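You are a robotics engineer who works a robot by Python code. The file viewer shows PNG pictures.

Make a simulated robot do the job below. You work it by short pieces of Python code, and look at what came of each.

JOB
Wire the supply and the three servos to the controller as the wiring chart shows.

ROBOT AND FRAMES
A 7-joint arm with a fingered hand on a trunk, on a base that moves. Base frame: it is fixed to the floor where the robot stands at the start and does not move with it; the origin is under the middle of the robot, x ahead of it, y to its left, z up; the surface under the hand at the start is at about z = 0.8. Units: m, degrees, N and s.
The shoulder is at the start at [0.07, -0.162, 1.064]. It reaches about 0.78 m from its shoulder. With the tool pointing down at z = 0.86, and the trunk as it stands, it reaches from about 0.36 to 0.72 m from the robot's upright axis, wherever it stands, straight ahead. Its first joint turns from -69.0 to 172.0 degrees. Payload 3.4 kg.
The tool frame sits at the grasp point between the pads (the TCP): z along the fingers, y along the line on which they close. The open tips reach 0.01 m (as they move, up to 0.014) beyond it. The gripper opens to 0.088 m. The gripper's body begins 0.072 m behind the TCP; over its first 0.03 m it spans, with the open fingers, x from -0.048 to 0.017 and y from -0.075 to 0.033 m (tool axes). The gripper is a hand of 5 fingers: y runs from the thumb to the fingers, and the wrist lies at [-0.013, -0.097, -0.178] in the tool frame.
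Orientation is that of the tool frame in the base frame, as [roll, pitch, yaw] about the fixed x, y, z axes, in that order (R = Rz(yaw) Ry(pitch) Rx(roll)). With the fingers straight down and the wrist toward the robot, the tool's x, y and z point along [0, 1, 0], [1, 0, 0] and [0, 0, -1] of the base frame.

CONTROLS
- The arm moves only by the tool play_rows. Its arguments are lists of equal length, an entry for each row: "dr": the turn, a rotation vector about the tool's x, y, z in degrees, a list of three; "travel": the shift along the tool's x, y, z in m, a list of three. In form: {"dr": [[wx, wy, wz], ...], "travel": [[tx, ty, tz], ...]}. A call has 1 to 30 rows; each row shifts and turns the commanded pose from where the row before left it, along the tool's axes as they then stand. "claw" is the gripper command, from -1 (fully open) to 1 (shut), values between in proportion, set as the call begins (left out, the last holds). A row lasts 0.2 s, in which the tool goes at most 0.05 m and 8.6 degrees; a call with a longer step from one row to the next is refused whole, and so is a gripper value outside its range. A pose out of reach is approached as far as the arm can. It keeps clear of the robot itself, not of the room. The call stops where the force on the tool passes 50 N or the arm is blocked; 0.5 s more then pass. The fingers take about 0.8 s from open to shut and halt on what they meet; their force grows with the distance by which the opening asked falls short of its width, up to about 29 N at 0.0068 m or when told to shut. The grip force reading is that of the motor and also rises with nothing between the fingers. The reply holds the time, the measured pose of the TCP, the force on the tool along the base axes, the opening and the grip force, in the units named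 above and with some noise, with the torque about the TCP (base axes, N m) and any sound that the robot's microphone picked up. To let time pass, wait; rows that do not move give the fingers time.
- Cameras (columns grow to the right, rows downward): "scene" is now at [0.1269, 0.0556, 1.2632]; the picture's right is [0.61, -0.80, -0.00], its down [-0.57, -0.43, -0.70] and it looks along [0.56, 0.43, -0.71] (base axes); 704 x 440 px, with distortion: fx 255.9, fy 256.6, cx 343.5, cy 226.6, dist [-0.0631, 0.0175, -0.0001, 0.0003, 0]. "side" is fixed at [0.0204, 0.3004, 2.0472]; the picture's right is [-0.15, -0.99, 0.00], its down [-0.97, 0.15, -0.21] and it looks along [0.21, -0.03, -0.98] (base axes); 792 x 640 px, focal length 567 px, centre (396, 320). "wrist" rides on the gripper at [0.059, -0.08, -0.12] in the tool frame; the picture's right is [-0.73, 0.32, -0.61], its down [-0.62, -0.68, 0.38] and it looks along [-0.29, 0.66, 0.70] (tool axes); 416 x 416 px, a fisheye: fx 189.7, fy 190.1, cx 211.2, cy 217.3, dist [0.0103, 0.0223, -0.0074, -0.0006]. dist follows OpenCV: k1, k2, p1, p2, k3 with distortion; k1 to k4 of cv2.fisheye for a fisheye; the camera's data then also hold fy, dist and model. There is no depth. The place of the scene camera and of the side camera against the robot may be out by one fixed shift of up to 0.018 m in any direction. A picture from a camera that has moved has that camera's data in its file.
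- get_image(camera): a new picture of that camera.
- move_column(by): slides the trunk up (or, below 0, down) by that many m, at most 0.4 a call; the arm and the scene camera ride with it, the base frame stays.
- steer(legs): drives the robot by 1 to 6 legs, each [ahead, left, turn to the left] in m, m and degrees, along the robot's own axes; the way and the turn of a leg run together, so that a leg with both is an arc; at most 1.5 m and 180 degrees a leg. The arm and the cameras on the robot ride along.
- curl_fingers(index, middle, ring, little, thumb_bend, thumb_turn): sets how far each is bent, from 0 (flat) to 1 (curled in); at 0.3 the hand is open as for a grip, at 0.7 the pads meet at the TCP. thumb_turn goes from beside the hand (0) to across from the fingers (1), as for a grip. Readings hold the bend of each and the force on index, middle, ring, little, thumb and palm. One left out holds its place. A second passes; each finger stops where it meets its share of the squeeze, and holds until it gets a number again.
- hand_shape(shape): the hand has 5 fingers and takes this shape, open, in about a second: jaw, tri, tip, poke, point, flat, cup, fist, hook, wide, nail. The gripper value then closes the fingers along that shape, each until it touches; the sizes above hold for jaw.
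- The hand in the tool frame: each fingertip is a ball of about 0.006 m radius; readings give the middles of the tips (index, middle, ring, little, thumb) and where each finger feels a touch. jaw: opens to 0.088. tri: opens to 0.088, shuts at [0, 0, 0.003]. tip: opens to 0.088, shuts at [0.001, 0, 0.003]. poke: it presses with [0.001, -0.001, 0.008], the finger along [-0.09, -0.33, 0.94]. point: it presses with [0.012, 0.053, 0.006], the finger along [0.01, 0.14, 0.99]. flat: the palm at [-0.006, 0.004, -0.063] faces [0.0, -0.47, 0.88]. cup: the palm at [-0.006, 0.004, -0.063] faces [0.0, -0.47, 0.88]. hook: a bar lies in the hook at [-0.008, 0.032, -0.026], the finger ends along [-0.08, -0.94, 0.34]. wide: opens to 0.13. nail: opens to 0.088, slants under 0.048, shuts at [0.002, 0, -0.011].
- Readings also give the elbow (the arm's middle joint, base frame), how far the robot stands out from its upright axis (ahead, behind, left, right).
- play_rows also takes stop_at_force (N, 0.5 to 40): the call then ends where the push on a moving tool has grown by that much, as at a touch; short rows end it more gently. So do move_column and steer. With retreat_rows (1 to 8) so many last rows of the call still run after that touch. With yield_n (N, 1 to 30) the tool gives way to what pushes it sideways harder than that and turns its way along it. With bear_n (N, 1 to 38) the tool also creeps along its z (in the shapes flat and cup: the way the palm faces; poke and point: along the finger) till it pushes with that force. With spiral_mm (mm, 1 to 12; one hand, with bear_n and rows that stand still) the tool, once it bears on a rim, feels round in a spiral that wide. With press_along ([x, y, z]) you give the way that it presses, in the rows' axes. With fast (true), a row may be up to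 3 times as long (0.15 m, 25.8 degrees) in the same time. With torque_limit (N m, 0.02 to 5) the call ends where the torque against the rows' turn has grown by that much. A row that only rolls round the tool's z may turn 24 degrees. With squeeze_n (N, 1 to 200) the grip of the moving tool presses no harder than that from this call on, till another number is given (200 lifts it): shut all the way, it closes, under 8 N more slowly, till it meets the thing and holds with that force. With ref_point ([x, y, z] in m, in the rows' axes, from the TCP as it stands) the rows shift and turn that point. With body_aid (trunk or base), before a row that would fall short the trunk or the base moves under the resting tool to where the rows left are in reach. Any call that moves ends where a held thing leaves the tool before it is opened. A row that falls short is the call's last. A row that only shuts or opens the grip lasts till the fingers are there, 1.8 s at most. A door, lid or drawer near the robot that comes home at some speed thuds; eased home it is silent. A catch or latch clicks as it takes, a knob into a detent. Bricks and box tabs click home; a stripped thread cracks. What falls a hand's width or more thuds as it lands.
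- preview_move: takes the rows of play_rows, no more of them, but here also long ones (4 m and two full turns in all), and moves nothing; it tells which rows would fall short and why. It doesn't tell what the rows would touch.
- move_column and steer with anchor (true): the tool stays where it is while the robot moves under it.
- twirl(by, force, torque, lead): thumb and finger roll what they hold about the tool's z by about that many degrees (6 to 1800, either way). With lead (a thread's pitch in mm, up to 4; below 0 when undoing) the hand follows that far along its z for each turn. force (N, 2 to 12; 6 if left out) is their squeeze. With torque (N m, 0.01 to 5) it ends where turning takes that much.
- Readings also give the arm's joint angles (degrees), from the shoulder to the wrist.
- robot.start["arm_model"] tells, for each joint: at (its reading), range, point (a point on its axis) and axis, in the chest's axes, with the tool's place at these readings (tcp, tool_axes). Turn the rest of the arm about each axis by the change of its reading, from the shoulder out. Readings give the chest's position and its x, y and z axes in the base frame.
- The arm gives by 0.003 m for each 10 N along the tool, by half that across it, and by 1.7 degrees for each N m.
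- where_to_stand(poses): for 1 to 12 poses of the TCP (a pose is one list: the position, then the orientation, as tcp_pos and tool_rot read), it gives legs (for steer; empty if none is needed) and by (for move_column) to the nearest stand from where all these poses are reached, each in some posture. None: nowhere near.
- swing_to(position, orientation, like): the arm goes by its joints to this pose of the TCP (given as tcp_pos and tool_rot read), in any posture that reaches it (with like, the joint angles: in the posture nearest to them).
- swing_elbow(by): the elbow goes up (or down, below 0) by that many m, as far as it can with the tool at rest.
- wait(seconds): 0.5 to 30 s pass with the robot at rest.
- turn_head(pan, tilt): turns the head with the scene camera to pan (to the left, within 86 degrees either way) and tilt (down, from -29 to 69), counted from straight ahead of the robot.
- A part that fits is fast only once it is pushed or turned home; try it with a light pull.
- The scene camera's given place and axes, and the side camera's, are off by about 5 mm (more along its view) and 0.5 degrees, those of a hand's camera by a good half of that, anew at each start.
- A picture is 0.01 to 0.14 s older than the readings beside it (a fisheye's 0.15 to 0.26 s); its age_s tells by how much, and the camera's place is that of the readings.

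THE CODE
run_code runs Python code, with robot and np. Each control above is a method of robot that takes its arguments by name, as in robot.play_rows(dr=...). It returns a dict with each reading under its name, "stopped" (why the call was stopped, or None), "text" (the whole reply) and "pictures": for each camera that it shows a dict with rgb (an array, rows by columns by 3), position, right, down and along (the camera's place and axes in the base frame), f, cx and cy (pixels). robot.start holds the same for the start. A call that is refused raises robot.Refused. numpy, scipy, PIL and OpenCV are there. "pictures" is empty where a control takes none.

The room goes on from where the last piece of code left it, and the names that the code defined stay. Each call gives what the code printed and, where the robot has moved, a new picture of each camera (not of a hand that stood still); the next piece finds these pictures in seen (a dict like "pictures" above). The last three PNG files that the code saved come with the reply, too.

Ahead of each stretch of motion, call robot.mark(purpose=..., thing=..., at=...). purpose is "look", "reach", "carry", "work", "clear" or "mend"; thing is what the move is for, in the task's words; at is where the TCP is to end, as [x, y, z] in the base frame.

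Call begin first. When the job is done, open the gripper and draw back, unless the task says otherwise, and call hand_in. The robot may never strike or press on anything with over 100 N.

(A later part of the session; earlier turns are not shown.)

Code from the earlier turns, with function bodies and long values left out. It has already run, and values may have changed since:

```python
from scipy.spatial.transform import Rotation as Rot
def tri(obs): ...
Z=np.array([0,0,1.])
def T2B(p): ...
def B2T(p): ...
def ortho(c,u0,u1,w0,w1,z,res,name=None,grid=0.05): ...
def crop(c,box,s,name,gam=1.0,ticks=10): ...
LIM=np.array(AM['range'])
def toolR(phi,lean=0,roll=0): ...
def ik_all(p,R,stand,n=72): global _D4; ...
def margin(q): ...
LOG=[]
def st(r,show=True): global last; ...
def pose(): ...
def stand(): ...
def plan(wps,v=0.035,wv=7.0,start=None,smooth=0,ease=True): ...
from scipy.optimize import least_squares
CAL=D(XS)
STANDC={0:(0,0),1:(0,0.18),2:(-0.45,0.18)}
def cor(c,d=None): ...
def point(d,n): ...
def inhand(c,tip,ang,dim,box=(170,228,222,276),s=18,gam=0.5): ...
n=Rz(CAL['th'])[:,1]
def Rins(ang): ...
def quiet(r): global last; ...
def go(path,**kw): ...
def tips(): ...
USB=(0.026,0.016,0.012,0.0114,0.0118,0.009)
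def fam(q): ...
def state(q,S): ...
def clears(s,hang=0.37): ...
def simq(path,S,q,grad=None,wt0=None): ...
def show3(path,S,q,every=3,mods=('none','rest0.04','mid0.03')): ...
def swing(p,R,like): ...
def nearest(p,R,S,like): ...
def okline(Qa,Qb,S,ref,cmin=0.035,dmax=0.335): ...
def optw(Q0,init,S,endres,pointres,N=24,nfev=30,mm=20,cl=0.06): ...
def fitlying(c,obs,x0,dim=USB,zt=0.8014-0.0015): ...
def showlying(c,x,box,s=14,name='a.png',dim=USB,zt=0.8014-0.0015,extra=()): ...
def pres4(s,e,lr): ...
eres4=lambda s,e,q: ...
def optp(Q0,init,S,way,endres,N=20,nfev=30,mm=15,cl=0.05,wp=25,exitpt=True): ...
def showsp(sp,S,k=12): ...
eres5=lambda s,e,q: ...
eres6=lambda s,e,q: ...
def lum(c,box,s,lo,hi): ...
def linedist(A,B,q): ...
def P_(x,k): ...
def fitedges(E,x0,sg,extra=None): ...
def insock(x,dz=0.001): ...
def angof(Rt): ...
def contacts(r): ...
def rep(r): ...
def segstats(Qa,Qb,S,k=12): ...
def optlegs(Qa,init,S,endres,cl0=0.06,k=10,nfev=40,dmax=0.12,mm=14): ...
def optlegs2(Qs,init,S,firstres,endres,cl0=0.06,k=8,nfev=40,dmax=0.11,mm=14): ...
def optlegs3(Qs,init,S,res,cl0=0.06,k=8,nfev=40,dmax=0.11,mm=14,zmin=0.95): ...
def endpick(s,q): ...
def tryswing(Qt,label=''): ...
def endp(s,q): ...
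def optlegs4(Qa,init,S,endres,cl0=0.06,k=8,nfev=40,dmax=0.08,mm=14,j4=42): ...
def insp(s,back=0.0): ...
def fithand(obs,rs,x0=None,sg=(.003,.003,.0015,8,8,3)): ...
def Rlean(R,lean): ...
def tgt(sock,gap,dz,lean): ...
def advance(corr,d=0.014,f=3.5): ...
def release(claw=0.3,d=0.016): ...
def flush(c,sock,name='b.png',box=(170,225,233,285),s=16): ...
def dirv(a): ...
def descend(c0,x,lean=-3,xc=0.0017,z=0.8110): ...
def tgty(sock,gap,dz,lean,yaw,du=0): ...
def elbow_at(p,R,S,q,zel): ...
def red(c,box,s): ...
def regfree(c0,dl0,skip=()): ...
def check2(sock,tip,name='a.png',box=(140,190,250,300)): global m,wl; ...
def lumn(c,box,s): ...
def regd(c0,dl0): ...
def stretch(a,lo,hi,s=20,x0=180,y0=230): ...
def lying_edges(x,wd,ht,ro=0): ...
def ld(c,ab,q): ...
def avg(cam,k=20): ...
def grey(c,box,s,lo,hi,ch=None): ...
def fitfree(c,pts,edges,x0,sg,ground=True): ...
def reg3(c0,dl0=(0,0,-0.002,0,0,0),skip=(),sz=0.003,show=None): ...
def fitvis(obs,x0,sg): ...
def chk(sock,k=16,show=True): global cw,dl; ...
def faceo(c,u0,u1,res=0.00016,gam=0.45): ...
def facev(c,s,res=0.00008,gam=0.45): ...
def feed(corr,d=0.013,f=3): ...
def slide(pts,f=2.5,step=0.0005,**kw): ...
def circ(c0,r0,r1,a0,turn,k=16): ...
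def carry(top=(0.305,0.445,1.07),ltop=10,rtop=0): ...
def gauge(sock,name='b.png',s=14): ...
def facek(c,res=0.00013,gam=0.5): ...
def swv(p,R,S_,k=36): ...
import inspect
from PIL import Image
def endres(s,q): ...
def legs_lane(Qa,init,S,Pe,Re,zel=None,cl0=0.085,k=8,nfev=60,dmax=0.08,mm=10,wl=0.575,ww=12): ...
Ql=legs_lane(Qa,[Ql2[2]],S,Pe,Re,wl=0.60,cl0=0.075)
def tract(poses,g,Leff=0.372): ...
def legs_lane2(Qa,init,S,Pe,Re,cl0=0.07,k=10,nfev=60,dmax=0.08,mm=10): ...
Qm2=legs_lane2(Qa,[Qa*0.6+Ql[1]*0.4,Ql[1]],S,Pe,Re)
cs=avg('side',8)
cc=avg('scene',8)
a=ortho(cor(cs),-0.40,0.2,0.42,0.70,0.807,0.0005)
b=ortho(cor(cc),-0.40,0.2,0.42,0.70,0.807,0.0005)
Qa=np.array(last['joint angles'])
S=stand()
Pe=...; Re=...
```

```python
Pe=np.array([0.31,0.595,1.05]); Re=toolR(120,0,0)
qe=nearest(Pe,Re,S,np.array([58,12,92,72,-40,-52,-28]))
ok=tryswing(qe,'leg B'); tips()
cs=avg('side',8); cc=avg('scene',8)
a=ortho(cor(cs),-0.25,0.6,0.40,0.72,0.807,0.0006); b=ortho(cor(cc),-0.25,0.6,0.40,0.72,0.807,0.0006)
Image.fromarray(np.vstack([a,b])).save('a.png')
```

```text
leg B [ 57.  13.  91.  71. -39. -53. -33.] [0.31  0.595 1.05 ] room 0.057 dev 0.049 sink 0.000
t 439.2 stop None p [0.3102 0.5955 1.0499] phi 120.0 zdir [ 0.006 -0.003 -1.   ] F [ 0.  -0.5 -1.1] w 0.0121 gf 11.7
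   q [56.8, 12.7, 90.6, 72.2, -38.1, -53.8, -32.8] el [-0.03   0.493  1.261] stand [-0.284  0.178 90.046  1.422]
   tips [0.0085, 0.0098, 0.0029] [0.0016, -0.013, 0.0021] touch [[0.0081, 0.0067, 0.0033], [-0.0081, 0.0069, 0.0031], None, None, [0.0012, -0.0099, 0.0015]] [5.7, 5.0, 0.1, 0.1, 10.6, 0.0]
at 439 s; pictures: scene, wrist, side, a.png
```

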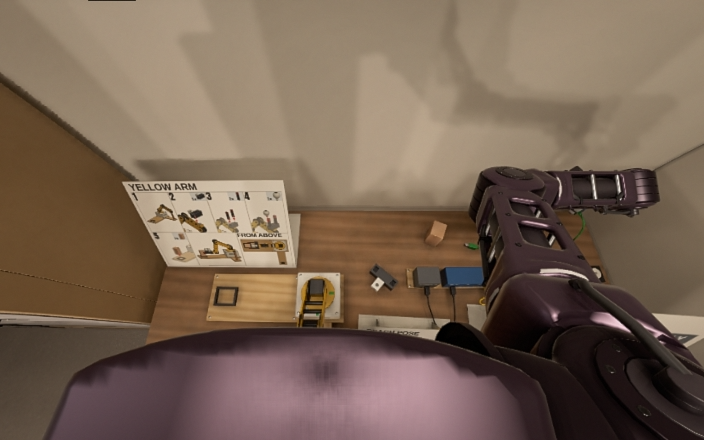

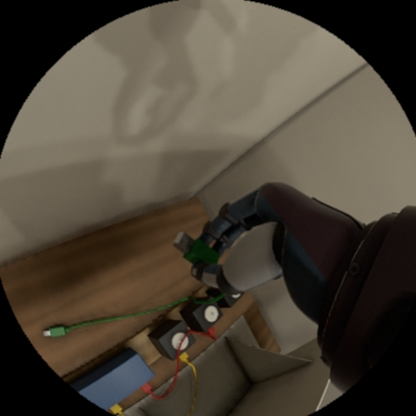

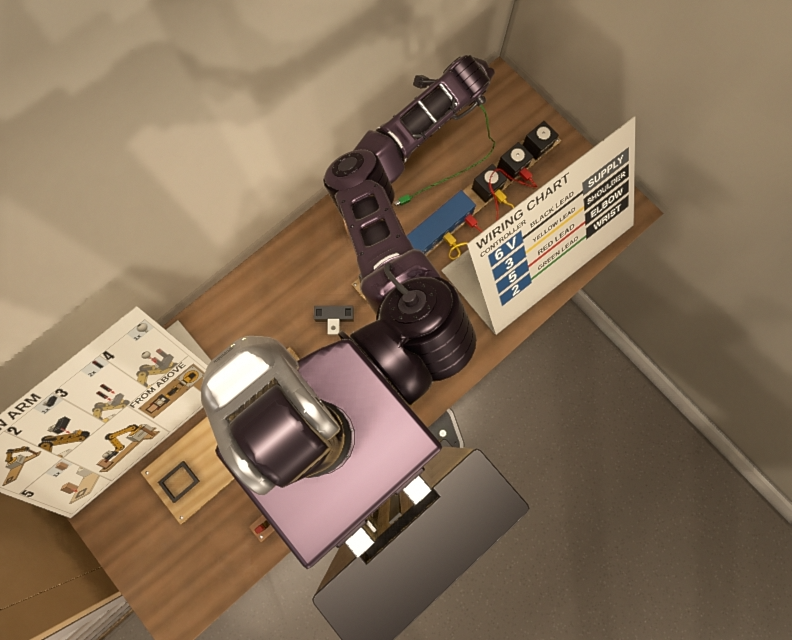

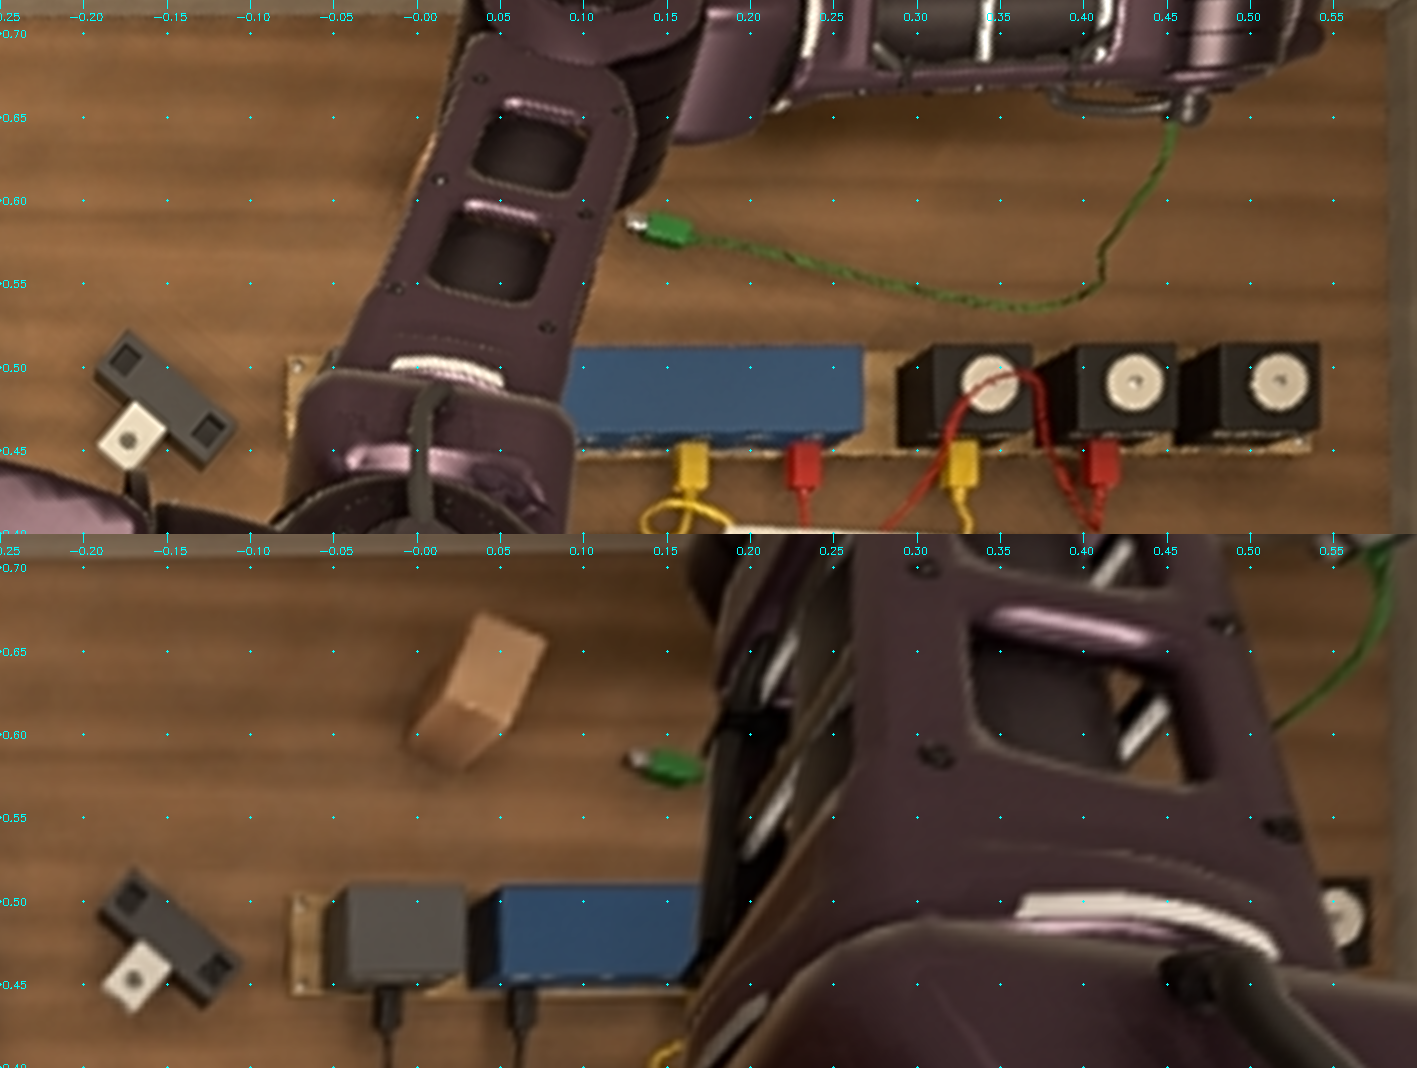

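```python
cw=avg('wrist',24)
crop(cw,(168,226,224,274),20,'a.png',gam=0.42,ticks=5)
Pv=point(CAL,'v3')-n*0.02+Z*0.002
for su in (-0.284,-0.25,-0.22,-0.19):
  for z in (1.2,1.24,1.28):
    S_=(su,0.178,90,z); R=toolR(89,-2,3)
    out=[s_ for s_ in ik_all(Pv,R,S_,48) if margin(s_['q'])>3 and fam(s_['q'])=='La']
    txt=[]
    for s_ in sorted(out,key=lambda s:s['q'][2])[::3]:
        c_2=clears(state(s_['q'],S_)); txt.append('j3 %d j4 %d j6 %d m%d r%.3f'%(s_['q'][2],s_['q'][3],s_['q'][5],margin(s_['q']),c_2[0]))
    print(su,z,' | '.join(txt))
```

```text
-0.284 1.2 
-0.284 1.24 
-0.284 1.28 
-0.25 1.2 j3 46 j4 48 j6 -63 m17 r-0.039 | j3 60 j4 48 j6 -63 m17 r-0.043 | j3 73 j4 48 j6 -61 m19 r-0.046 | j3 87 j4 48 j6 -56 m24 r-0.047 | j3 100 j4 48 j6 -49 m31 r-0.024 | j3 114 j4 48 j6 -40 m32 r0.002 | j3 127 j4 48 j6 -31 m19 r0.021 | j3 141 j4 48 j6 -21 m5 r0.018
-0.25 1.24 j3 48 j4 36 j6 -54 m26 r-0.038 | j3 64 j4 36 j6 -53 m27 r-0.034 | j3 80 j4 36 j6 -50 m30 r-0.052 | j3 95 j4 36 j6 -45 m34 r-0.030 | j3 111 j4 36 j6 -39 m34 r-0.006 | j3 126 j4 36 j6 -32 m20 r0.009 | j3 142 j4 36 j6 -24 m4 r0.009
-0.25 1.28 
-0.22 1.2 j3 45 j4 62 j6 -70 m10 r-0.028 | j3 57 j4 62 j6 -71 m9 r-0.043 | j3 69 j4 62 j6 -69 m11 r-0.046 | j3 82 j4 62 j6 -64 m16 r-0.033 | j3 95 j4 62 j6 -56 m24 r-0.018 | j3 107 j4 62 j6 -47 m33 r0.004 | j3 120 j4 62 j6 -35 m26 r0.030 | j3 132 j4 62 j6 -23 m14 r0.030 | j3 143 j4 62 j6 -11 m3 r0.022
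-0.22 1.24 j3 47 j4 54 j6 -62 m18 r-0.030 | j3 60 j4 54 j6 -62 m18 r-0.037 | j3 74 j4 54 j6 -59 m21 r-0.037 | j3 89 j4 54 j6 -54 m26 r-0.043 | j3 103 j4 54 j6 -47 m33 r-0.008 | j3 117 j4 54 j6 -38 m29 r0.024 | j3 131 j4 54 j6 -27 m15 r0.028
-0.22 1.28 j3 49 j4 43 j6 -53 m27 r-0.029 | j3 65 j4 43 j6 -52 m28 r-0.036 | j3 81 j4 43 j6 -48 m32 r-0.045 | j3 97 j4 43 j6 -43 m37 r-0.018 | j3 113 j4 43 j6 -37 m33 r0.010 | j3 129 j4 43 j6 -29 m17 r0.017
-0.19 1.2 j3 46 j4 73 j6 -75 m5 r-0.032 | j3 57 j4 73 j6 -76 m4 r-0.045 | j3 68 j4 73 j6 -74 m6 r-0.049 | j3 81 j4 73 j6 -68 m12 r-0.036 | j3 94 j4 73 j6 -60 m20 r-0.025 | j3 106 j4 73 j6 -50 m30 r0.005 | j3 118 j4 73 j6 -38 m28 r0.037 | j3 130 j4 73 j6 -25 m16 r0.035 | j3 140 j4 73 j6 -11 m6 r0.027
-0.19 1.24 j3 47 j4 66 j6 -68 m12 r-0.031 | j3 60 j4 66 j6 -68 m12 r-0.039 | j3 74 j4 66 j6 -65 m15 r-0.042 | j3 88 j4 66 j6 -59 m21 r-0.036 | j3 101 j4 66 j6 -51 m29 r-0.002 | j3 115 j4 66 j6 -41 m31 r0.032 | j3 128 j4 66 j6 -29 m18 r0.035 | j3 141 j4 66 j6 -17 m5 r0.030
-0.19 1.28 j3 45 j4 57 j6 -60 m20 r-0.034 | j3 60 j4 57 j6 -59 m21 r-0.038 | j3 75 j4 57 j6 -56 m24 r-0.051 | j3 90 j4 57 j6 -51 m29 r-0.026 | j3 105 j4 57 j6 -44 m36 r0.008 | j3 120 j4 57 j6 -35 m26 r0.030 | j3 135 j4 57 j6 -25 m11 r0.030
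at 439 s; pictures: a.png
```

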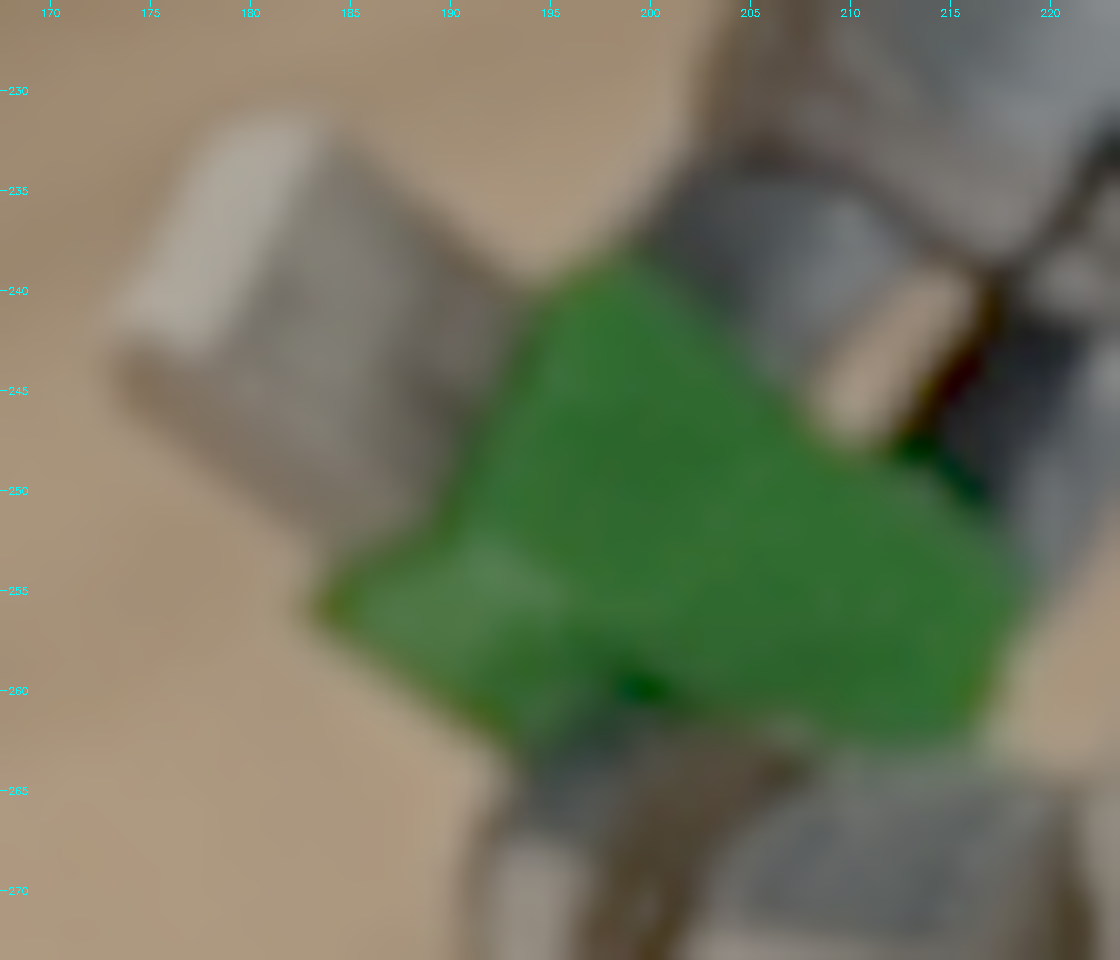

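```python
obs=[(('t',1,-1,1),(183.6,230.6)),(('t',1,1,1),(177.6,243.2)),(('t',1,1,-1),(171.8,244.2)),(('t',1,-1,-1),(178.0,232.6)),(('b',1,-1,1),(198.8,237.2)),(('b',1,1,-1),(182.2,256.2)),(('b',-1,-1,1),(220.3,254.4)),(('b',1,1,1),(190.5,253.0))]
tip,ang=fithand(obs,LOG[-3:])
Image.fromarray(inhand(cw,tip,ang,USB,box=(168,226,224,274),s=20,gam=0.42)).save('a.png')
Ri=Rins(ang); print(Ri.round(3))
seenS=[]
for r_ in LOG:
    if 'chest position' in r_:
        c=B2T(r_['chest position']); k=(round(c[0],2),round(c[1],2))
        if not seenS or max(abs(np.array(k)-seenS[-1]))>0.015: seenS.append(k)
print([tuple(map(float,k)) for k in seenS])
print([ (r_['time'],r_['stopped']) for r_ in LOG if r_.get('stopped') and 'scan' in str(r_['stopped'])] if 'time' in LOG[-1] else list(LOG[-1].keys()))
```

```text
tip [ 0.0271 -0.0021  0.0016] ang [-2.2  3.1 -2.8] +- [0.3 0.5 0.8 0.9 1.3 1.6] res [ 0.9 -0.2  0.5 -0.5  0.5  1.   0.6  0.8 -1.3 -0.8 -0.7 -0.3  0.1 -0.2 -0.7  0.3] [-0.8 -0. ]
[[ 0.027  0.998 -0.049]
 [ 0.998 -0.029 -0.055]
 [-0.056 -0.047 -0.997]]
[(0.0, -0.0), (0.0, 0.18), (-0.45, 0.18), (-0.51, 0.17), (-0.28, 0.18)]
['stopped', 'text', 'clock', 'tcp_pos', 'tool_rot', 'wrist_force', 'wrist_torque', 'width', 'finger_force', 'shape', 'bend', 'finger forces', 'fingertips', 'touch', 'joint angles', 'elbow', 'trunk travel left (down, up)', 'robot x, y, heading', 'stands out', 'chest position', 'chest axes', 'head pan, tilt', 'stops so far']
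at 439 s; pictures: a.png
```

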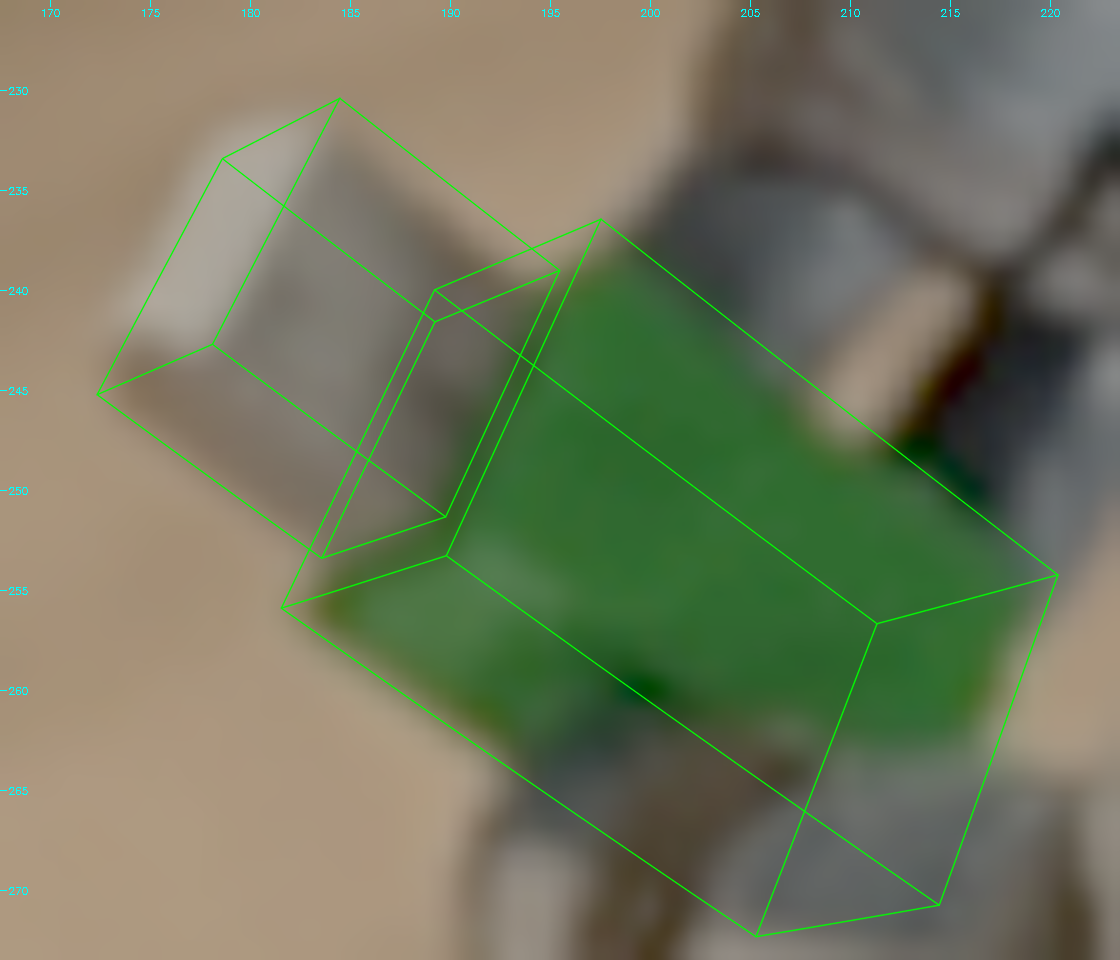

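```python
off=np.zeros(3); qn=np.array(last['joint angles']); p0,R0n=pose(); S=stand()
Sv=(-0.19,S[1],S[2],1.23); du=Sv[0]-S[0]; dz=S[3]-Sv[3]
pa=p0+np.array([du,0,0])
# anchor = TCP rising relative to the trunk
anc=plan([(pa,R0n)],start=(pa-Z*dz,R0n),v=0.02)
e=show3(anc,Sv,qn,every=0); qb=e[0]
pA,RA=tgt('v3',0.006,0.06,4); pB,RB=tgt('v3',0.004,0.0,0)
car=plan([((0.485,0.605,1.085),toolR(105,3,0)),((0.485,0.50,1.0),toolR(92,6,2)),(pA,RA)],start=(pa,R0n),smooth=8)
car2=car+plan([(pB,RB)],start=car[-1],v=0.015)[1:]
show3(car2,Sv,qb,every=0)
o=simq(car2,Sv,qb)
for k in range(0,len(o),2): print('   ',car2[k+1][0].round(2),o[k][0].round(),state(o[k][0],Sv)['el'].round(2),np.round(clears(state(o[k][0],Sv))[:2],3))
print(tract(car2,(0.167,0.578))[::3].round(3).tolist())
for su in (-0.19,-0.26,-0.33):
  for z in (1.2,1.25):
   for ug in (0.17,0.23):
    S_=(su,0.178,90,z); R=toolR(170,-2,3)
    out=[s_ for s_ in ik_all(np.array([ug,0.575,0.812]),R,S_,48) if margin(s_['q'])>3 and fam(s_['q'])=='La' and s_['q'][2]>95]
    print(su,z,ug,' | '.join('j3 %d j4 %d j6 %d j7 %d m%d r%.3f'%(s_['q'][2],s_['q'][3],s_['q'][5],s_['q'][6],margin(s_['q']),clears(state(s_['q'],S_))[0]) for s_ in sorted(out,key=lambda s:s['q'][2])[::3]))
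```

```text
none min room 0.051 self 0.146 lead 0.172 0.107 at [0 0 9 1] margin 6 at 10 err 0.000 end [ 75.  14.  76.  86. -53. -75. -35.] [0.07 0.53 1.16]
rest0.04 min room 0.026 self 0.143 lead 0.172 0.107 at [5 1 5 9] margin 0 at 10 err 0.000 end [ 69.  16.  70.  86. -47. -81. -31.] [0.08 0.52 1.14]
mid0.03 min room 0.049 self 0.145 lead 0.172 0.107 at [0 0 9 9] margin 1 at 10 err 0.000 end [ 70.  16.  71.  86. -48. -80. -31.] [0.08 0.52 1.14]
none min room -0.002 self 0.162 lead 0.051 0.107 at [16 16 12 10] margin 8 at 0 err 0.000 end [ 49.  27. 101.  68. -50. -51. -10.] [0.13 0.44 1.05]
rest0.04 min room -0.050 self 0.160 lead 0.051 0.107 at [11 10 12 10] margin 0 at 5 err 0.000 end [ 14.  31.  64.  68. -16. -72.  24.] [0.15 0.32 0.99]
mid0.03 min room -0.025 self 0.156 lead 0.051 0.107 at [16 16 12 10] margin 7 at 0 err 0.000 end [ 38.  26.  90.  68. -41. -59.  -1.] [0.13 0.41 1.02]
    [0.42 0.6  1.06] [ 76.  16.  75.  81. -56. -73. -31.] [0.08 0.53 1.17] [0.099 0.169]
    [0.48 0.6  1.08] [ 80.  28.  70.  57. -67. -68.  -8.] [0.14 0.5  1.2 ] [0.074 0.186]
    [0.49 0.54 1.04] [ 74.  28.  75.  66. -67. -68.  -8.] [0.14 0.5  1.16] [0.082 0.182]
    [0.48 0.49 0.99] [ 67.  27.  81.  72. -65. -66.  -9.] [0.13 0.49 1.13] [0.06  0.177]
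    [0.48 0.45 0.94] [ 60.  26.  88.  75. -60. -62. -11.] [0.13 0.48 1.1 ] [0.036 0.17 ]
    [0.48 0.42 0.9 ] [ 55.  26.  94.  76. -57. -59. -13.] [0.13 0.46 1.08] [0.018 0.166]
    [0.48 0.42 0.88] [ 53.  26.  96.  74. -55. -56. -12.] [0.13 0.46 1.07] [0.012 0.164]
    [0.48 0.42 0.85] [ 51.  27.  99.  71. -52. -53. -11.] [0.13 0.45 1.06] [0.004 0.163]
    [0.48 0.42 0.83] [ 49.  27. 101.  68. -50. -51. -10.] [0.13 0.44 1.05] [-0.002  0.162]
[[0.167, 0.578], [0.232, 0.572], [0.232, 0.572], [0.232, 0.572], [0.232, 0.572], [0.232, 0.572]]
-0.19 1.2 0.17 j3 122 j4 110 j6 -76 j7 -113 m4 r0.100 | j3 137 j4 110 j6 -65 j7 -130 m9 r0.099
-0.19 1.2 0.23 j3 122 j4 100 j6 -75 j7 -113 m5 r0.098 | j3 136 j4 100 j6 -62 j7 -128 m10 r0.099
-0.19 1.25 0.17 j3 114 j4 101 j6 -76 j7 -103 m4 r0.094 | j3 132 j4 101 j6 -68 j7 -120 m12 r0.097
-0.19 1.25 0.23 j3 115 j4 92 j6 -75 j7 -104 m5 r0.097 | j3 131 j4 92 j6 -66 j7 -120 m14 r0.099
-0.26 1.2 0.17 j3 122 j4 98 j6 -74 j7 -113 m6 r0.099 | j3 136 j4 98 j6 -62 j7 -128 m10 r0.095
-0.26 1.2 0.23 j3 117 j4 85 j6 -75 j7 -107 m5 r0.099 | j3 131 j4 85 j6 -63 j7 -119 m15 r0.095
-0.26 1.25 0.17 j3 110 j4 90 j6 -77 j7 -99 m3 r0.093 | j3 126 j4 90 j6 -69 j7 -115 m11 r0.095 | j3 141 j4 90 j6 -59 j7 -130 m5 r0.093
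-0.26 1.25 0.23 j3 106 j4 76 j6 -77 j7 -94 m3 r0.084 | j3 122 j4 76 j6 -69 j7 -108 m11 r0.092 | j3 137 j4 76 j6 -59 j7 -120 m9 r0.092
-0.33 1.2 0.17 j3 117 j4 82 j6 -74 j7 -107 m6 r0.095 | j3 131 j4 82 j6 -63 j7 -118 m15 r0.091
-0.33 1.2 0.23 j3 109 j4 64 j6 -75 j7 -95 m5 r0.082 | j3 124 j4 64 j6 -66 j7 -105 m14 r0.083 | j3 138 j4 64 j6 -55 j7 -112 m8 r0.078
-0.33 1.25 0.17 j3 107 j4 73 j6 -76 j7 -94 m4 r0.089 | j3 122 j4 73 j6 -68 j7 -107 m12 r0.089 | j3 137 j4 73 j6 -58 j7 -119 m9 r0.087
-0.33 1.25 0.23 j3 99 j4 53 j6 -73 j7 -85 m7 r0.064 | j3 115 j4 53 j6 -68 j7 -95 m12 r0.070 | j3 131 j4 53 j6 -60 j7 -104 m15 r0.072
at 439 s; pictures: none, as the robot has not moved
```

```python
Sh=(-0.185,S[1],S[2],S[3]); du=Sh[0]-S[0]; pa=p0+np.array([du,0,0]); dzc=0.165; Sv=(Sh[0],S[1],S[2],S[3]-dzc)
for by in (0.0,0.06,0.10):
    qb=elbow_at(p0,R0n,S,qn,state(qn,S)['el'][2]+by); print('by',by,qb.round())
    car=plan([((0.49,0.615,1.085),toolR(105,2,0)),((0.482,0.475,1.07),toolR(92,4,2))],start=(pa,R0n),smooth=7)
    e=show3(car,Sh,qb,every=0,mods=('none',)); print('   g2',tract(car,(0.167,0.578))[-1].round(3))
    pl=car[-1][0]-Z*dzc
    car2=plan([(pA+Z*0.012,RA),(pB+Z*0.025,Rlean(RB,2)),(pB,RB)],start=(pl,car[-1][1]),v=0.015,smooth=6)
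    show3(car2,Sv,e[0],every=0,mods=('none',))
print(pA,pB)
```

```text
by 0.0 [ 57.  13.  91.  71. -38. -53. -33.]
none min room 0.066 self 0.151 lead 0.093 0.107 at [2 0 7 2] margin 28 at 7 err 0.000 end [ 57.  25.  95.  69. -57. -53.  -9.] [0.13 0.47 1.27]
   g2 [0.255 0.565]
none min room 0.007 self 0.161 lead 0.050 0.107 at [9 9 6 3] margin 25 at 3 err 0.000 end [ 47.  26. 104.  65. -51. -47.  -9.] [0.14 0.44 1.07]
by 0.06 [ 71.  16. 110.  71. -48. -42. -49.]
none min room 0.066 self 0.166 lead 0.093 0.107 at [2 0 7 2] margin 35 at 7 err 0.000 end [ 72.  28. 112.  69. -72. -38. -19.] [0.14 0.49 1.33]
   g2 [0.255 0.565]
none min room 0.038 self 0.176 lead 0.050 0.107 at [6 9 6 3] margin 26 at 9 err 0.000 end [ 62.  32. 121.  65. -63. -33. -23.] [0.16 0.46 1.13]
by 0.1 [ 81.  20. 123.  71. -53. -33. -62.]
none min room 0.066 self 0.177 lead 0.093 0.107 at [2 0 7 2] margin 23 at 1 err 0.000 end [ 84.  33. 124.  69. -85. -26. -24.] [0.16 0.49 1.38]
   g2 [0.255 0.565]
none min room 0.037 self 0.190 lead 0.050 0.107 at [9 0 6 3] margin 12 at 9 err 0.000 end [ 72.  39. 135.  65. -72. -21. -33.] [0.18 0.46 1.17]
[0.4813 0.4194 0.8953] [0.4813 0.4211 0.8334]
at 439 s; pictures: none, as the robot has not moved
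```

```python
robot.mark(purpose='carry',thing='green lead plug to the WRIST servo',at=T2B(pB).tolist())
r=robot.steer(legs=[[0.0,-float(du),0.0]]); st(r); S=stand(); print(S)
CURST=5
if not r['stopped']:
    car=plan([((0.49,0.615,1.083),toolR(105,2,0)),((0.482,0.475,1.068),toolR(92,4,2))],smooth=7,v=0.03)
    show3(car,S,np.array(last['joint angles']),every=0,mods=('none',))
    r=go(car); tips()
cs=avg('side',8)
Image.fromarray(ortho(cor(cs),0.0,0.6,0.38,0.72,0.807,0.0005)).save('a.png')
print([k for k in CAL if k.startswith('st')],STANDC)
```

```text
t 441.2 stop None p [0.4063 0.5948 1.0511] phi 120.0 zdir [-0.003 -0.002 -1.   ] F [-0.1 -0.2 -0.1] w 0.0119 gf 12.3
   q [56.9, 12.9, 90.7, 71.9, -38.3, -54.1, -32.7] el [0.071 0.492 1.26 ] stand [-0.186  0.179 90.042  1.422]
(np.float64(-0.18552667358854233), np.float64(0.17868618689526755), np.float64(90.04244189671509), np.float64(1.4221))
none min room 0.070 self 0.150 lead 0.093 0.107 at [2 0 8 3] margin 28 at 8 err 0.000 end [ 56.  25.  95.  68. -57. -53.  -9.] [0.13 0.47 1.27]
t 443.3 stop  p [0.4834 0.4755 1.0674] phi 92.2 zdir [-0.034 -0.071 -0.997] F [-0.  -0.6 -0.2] w 0.01 gf 12.3
   q [56.0, 24.8, 93.6, 68.5, -56.6, -53.8, -8.2] el [0.13 0.47 1.27] stand [-0.184  0.178 90.046  1.422]
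   tips [0.0063, 0.0079, 0.0028] [-0.0011, -0.0131, 0.0029] touch [[0.0069, 0.0078, 0.0023], [-0.0086, 0.0069, 0.0031], None, None, [0.0002, -0.0093, 0.0021]] [5.5, 5.6, 0.1, 0.0, 11.0, 0.0]
['st0_u', 'st0_w', 'st0_h', 'st2_u', 'st2_w', 'st2_h'] {0: (0, 0), 1: (0, 0.18), 2: (-0.45, 0.18), 3: (-0.507, 0.166)}
at 443 s; pictures: scene, wrist, side, a.png
```

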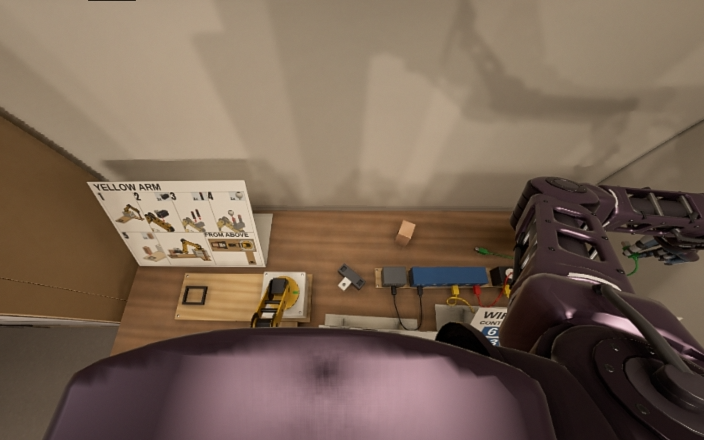

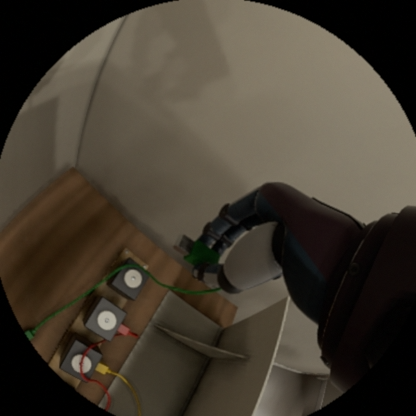

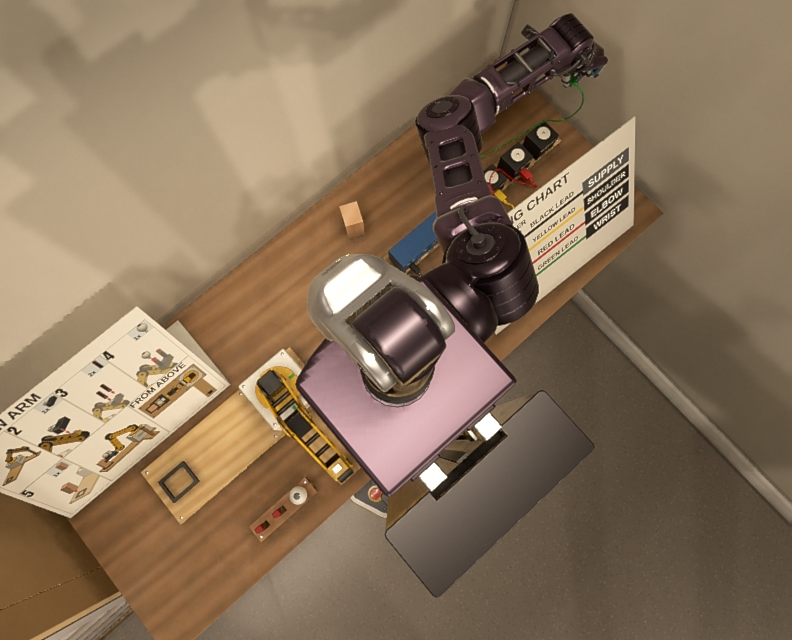

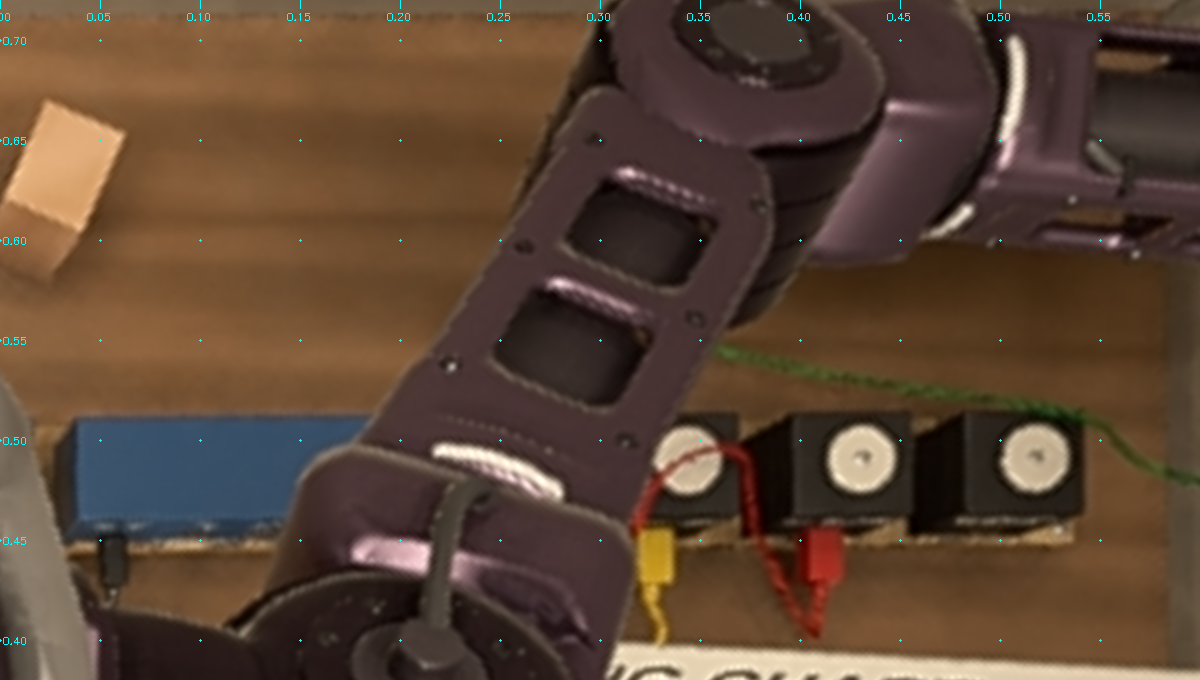

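```python
cw=avg('wrist',12); cs=avg('side',12); cc=avg('scene',8)
crop(cw,(10,225,250,370),7,'a.png',gam=0.5,ticks=10)
crop(cs,(460,50,620,200),9,'b.png',gam=0.6,ticks=10)
Image.fromarray(ortho(cor(cc),0.1,0.4,0.48,0.66,0.807,0.0003)).save('c.png')
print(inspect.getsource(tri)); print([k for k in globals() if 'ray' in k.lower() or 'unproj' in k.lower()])
print(B2T(cor(cs)['position']),B2T(cor(cw)['position']))
```

```text
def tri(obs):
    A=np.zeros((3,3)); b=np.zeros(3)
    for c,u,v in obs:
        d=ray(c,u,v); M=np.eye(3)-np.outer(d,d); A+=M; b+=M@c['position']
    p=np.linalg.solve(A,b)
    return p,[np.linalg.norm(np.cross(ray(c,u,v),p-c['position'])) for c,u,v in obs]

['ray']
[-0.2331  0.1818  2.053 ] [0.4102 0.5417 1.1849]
at 443 s; pictures: a.png, b.png, c.png
```

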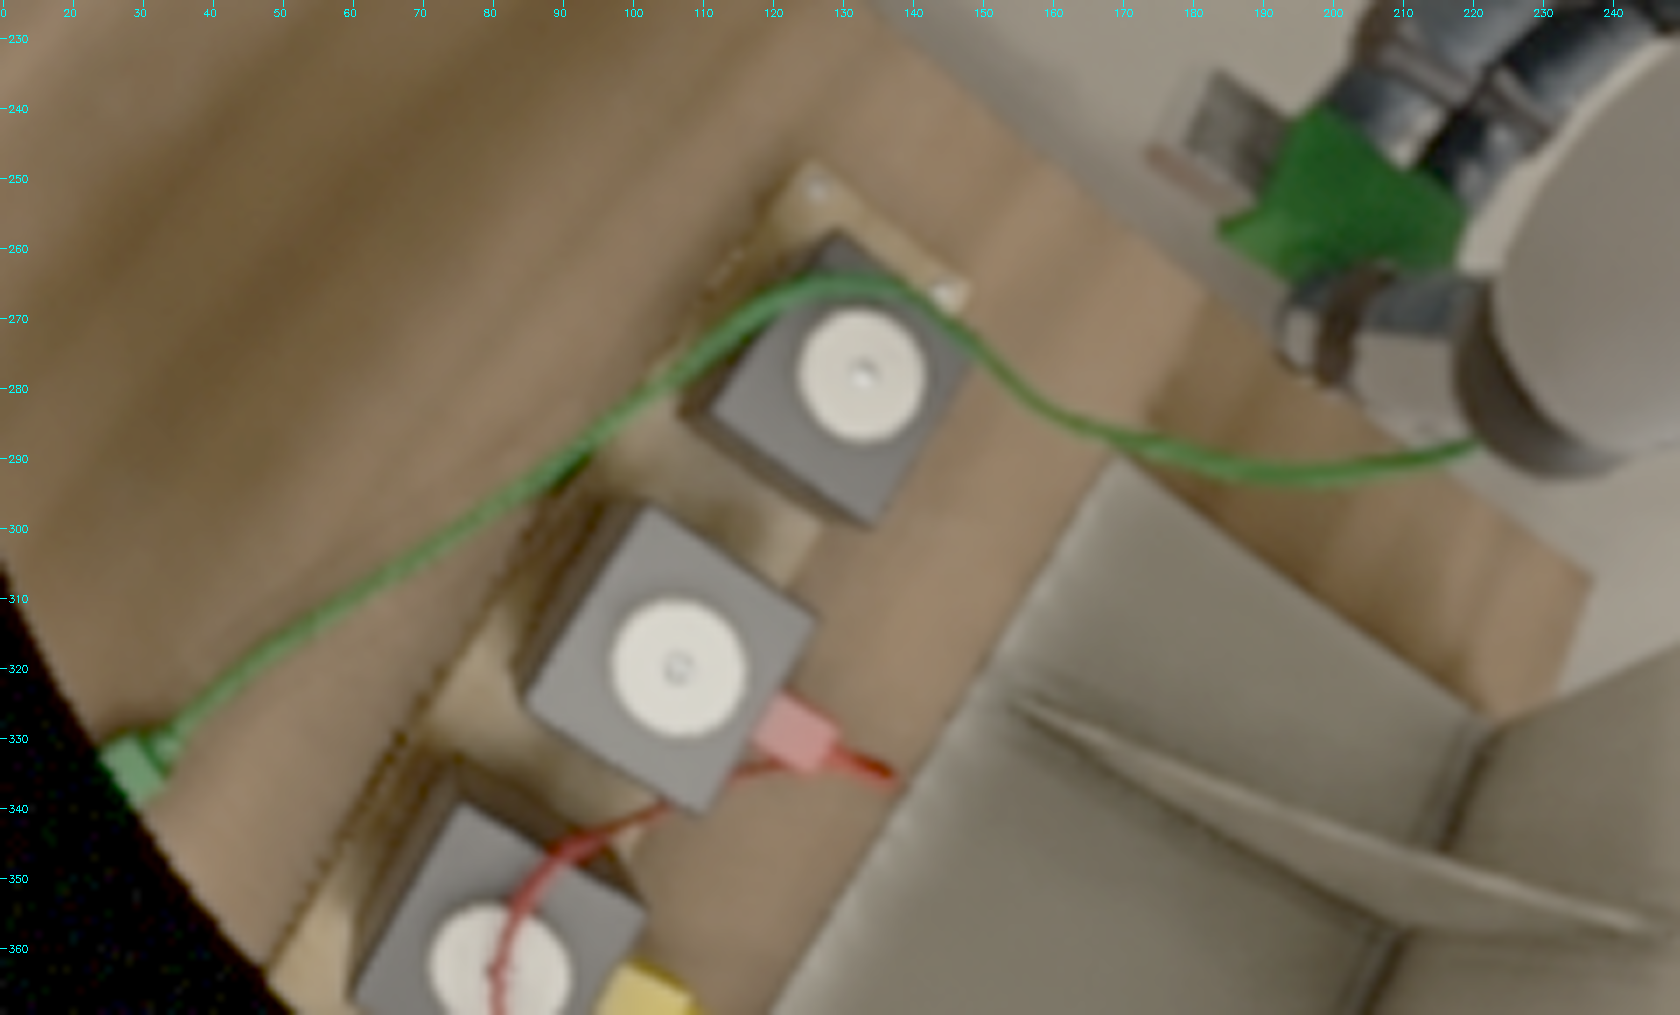

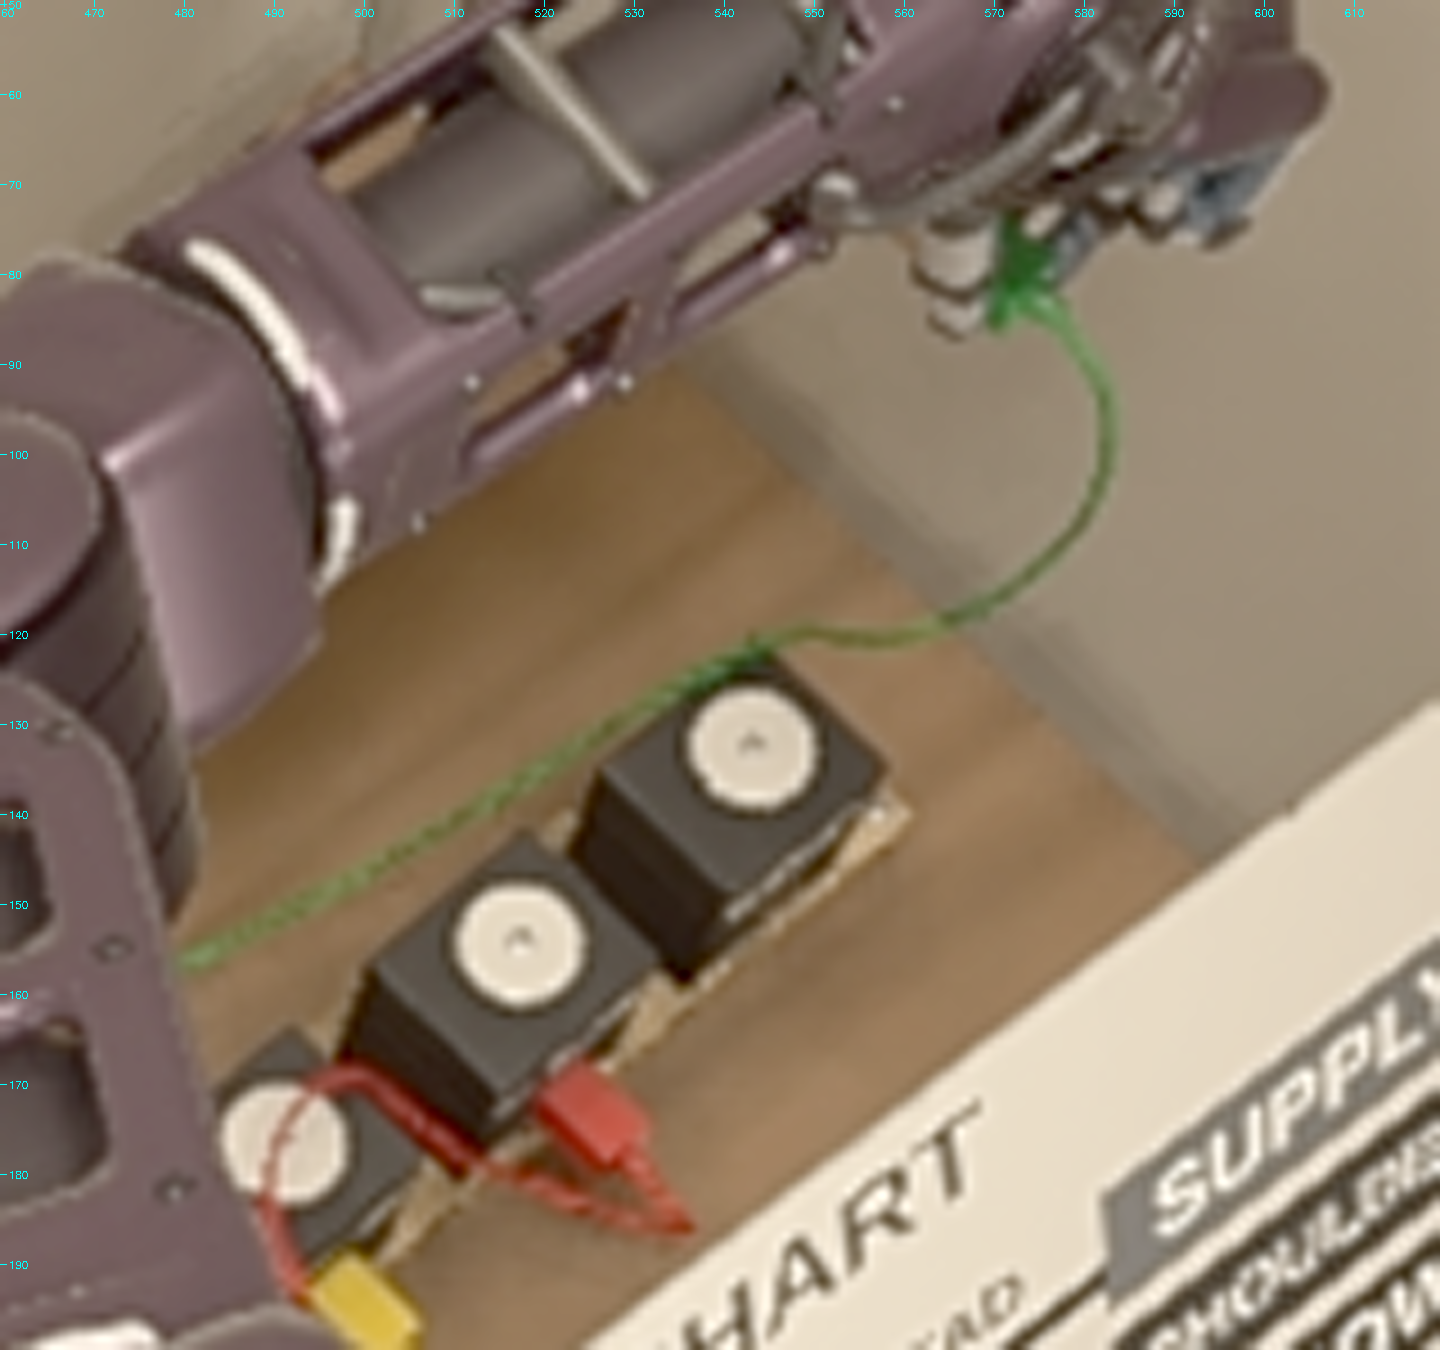

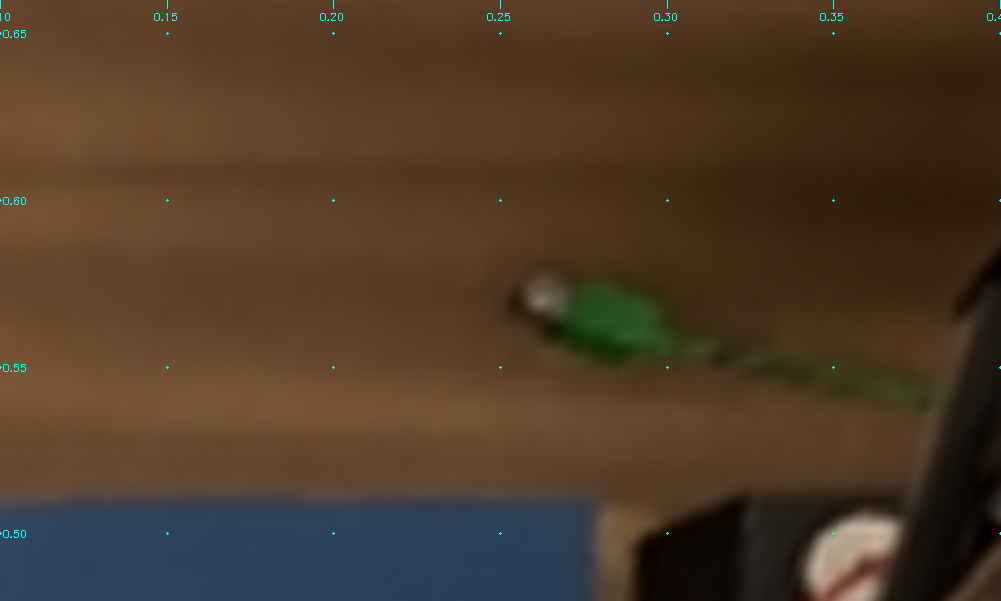

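```python
W=[(35,329),(50,316),(70,303),(85,293.5),(100,282),(112,272),(120,266.5),(130,264.8),(138,267),(145,271.5),(152,277.5),(158,282.5),(168,287),(180,290),(195,292.5),(208,291),(220,288)]
Sd=np.array([(480,156.5),(500,146.5),(520,135),(535,126),(545,121),(550,119.8),(557,120.2),(564,118.8),(571,115.5),(577,110.5),(581,104),(582.5,97),(581.5,91),(578,85.5),(575,82)])
tt=np.linspace(0,len(Sd)-1,400); SS=np.c_[np.interp(tt,np.arange(len(Sd)),Sd[:,0]),np.interp(tt,np.arange(len(Sd)),Sd[:,1])]
c1=cor(cw); c2=cor(cs)
for w_ in W:
    res=[tri([(c1,*w_),(c2,*s_)]) for s_ in SS]; e=np.array([r_[1][0] for r_ in res])
    loc=[i for i in range(1,len(e)-1) if e[i]<=e[i-1] and e[i]<=e[i+1] and e[i]<0.004]
    print(w_,[(B2T(res[i][0]).round(3).tolist(),round(float(e[i]),4)) for i in loc])
```

```text
(35, 329) []
(50, 316) []
(70, 303) [([0.384, 0.529, 0.833], 0.0001)]
(85, 293.5) [([0.413, 0.518, 0.847], 0.0002)]
(100, 282) [([0.443, 0.51, 0.856], 0.0)]
(112, 272) [([0.468, 0.504, 0.861], 0.0002)]
(120, 266.5) [([0.483, 0.499, 0.868], 0.0001)]
(130, 264.8) [([0.492, 0.49, 0.886], 0.0001)]
(138, 267) [([0.492, 0.481, 0.902], 0.0001)]
(145, 271.5) [([0.489, 0.472, 0.917], 0.0001)]
(152, 277.5) [([0.483, 0.463, 0.934], 0.0)]
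(158, 282.5) [([0.479, 0.456, 0.947], 0.0001)]
(168, 287) [([0.477, 0.448, 0.964], 0.0)]
(180, 290) [([0.477, 0.44, 0.982], 0.0)]
(195, 292.5) [([0.478, 0.433, 1.004], 0.0)]
(208, 291) [([0.481, 0.43, 1.024], 0.0)]
(220, 288) [([0.482, 0.433, 1.044], 0.0)]
at 443 s; pictures: none, as the robot has not moved
```

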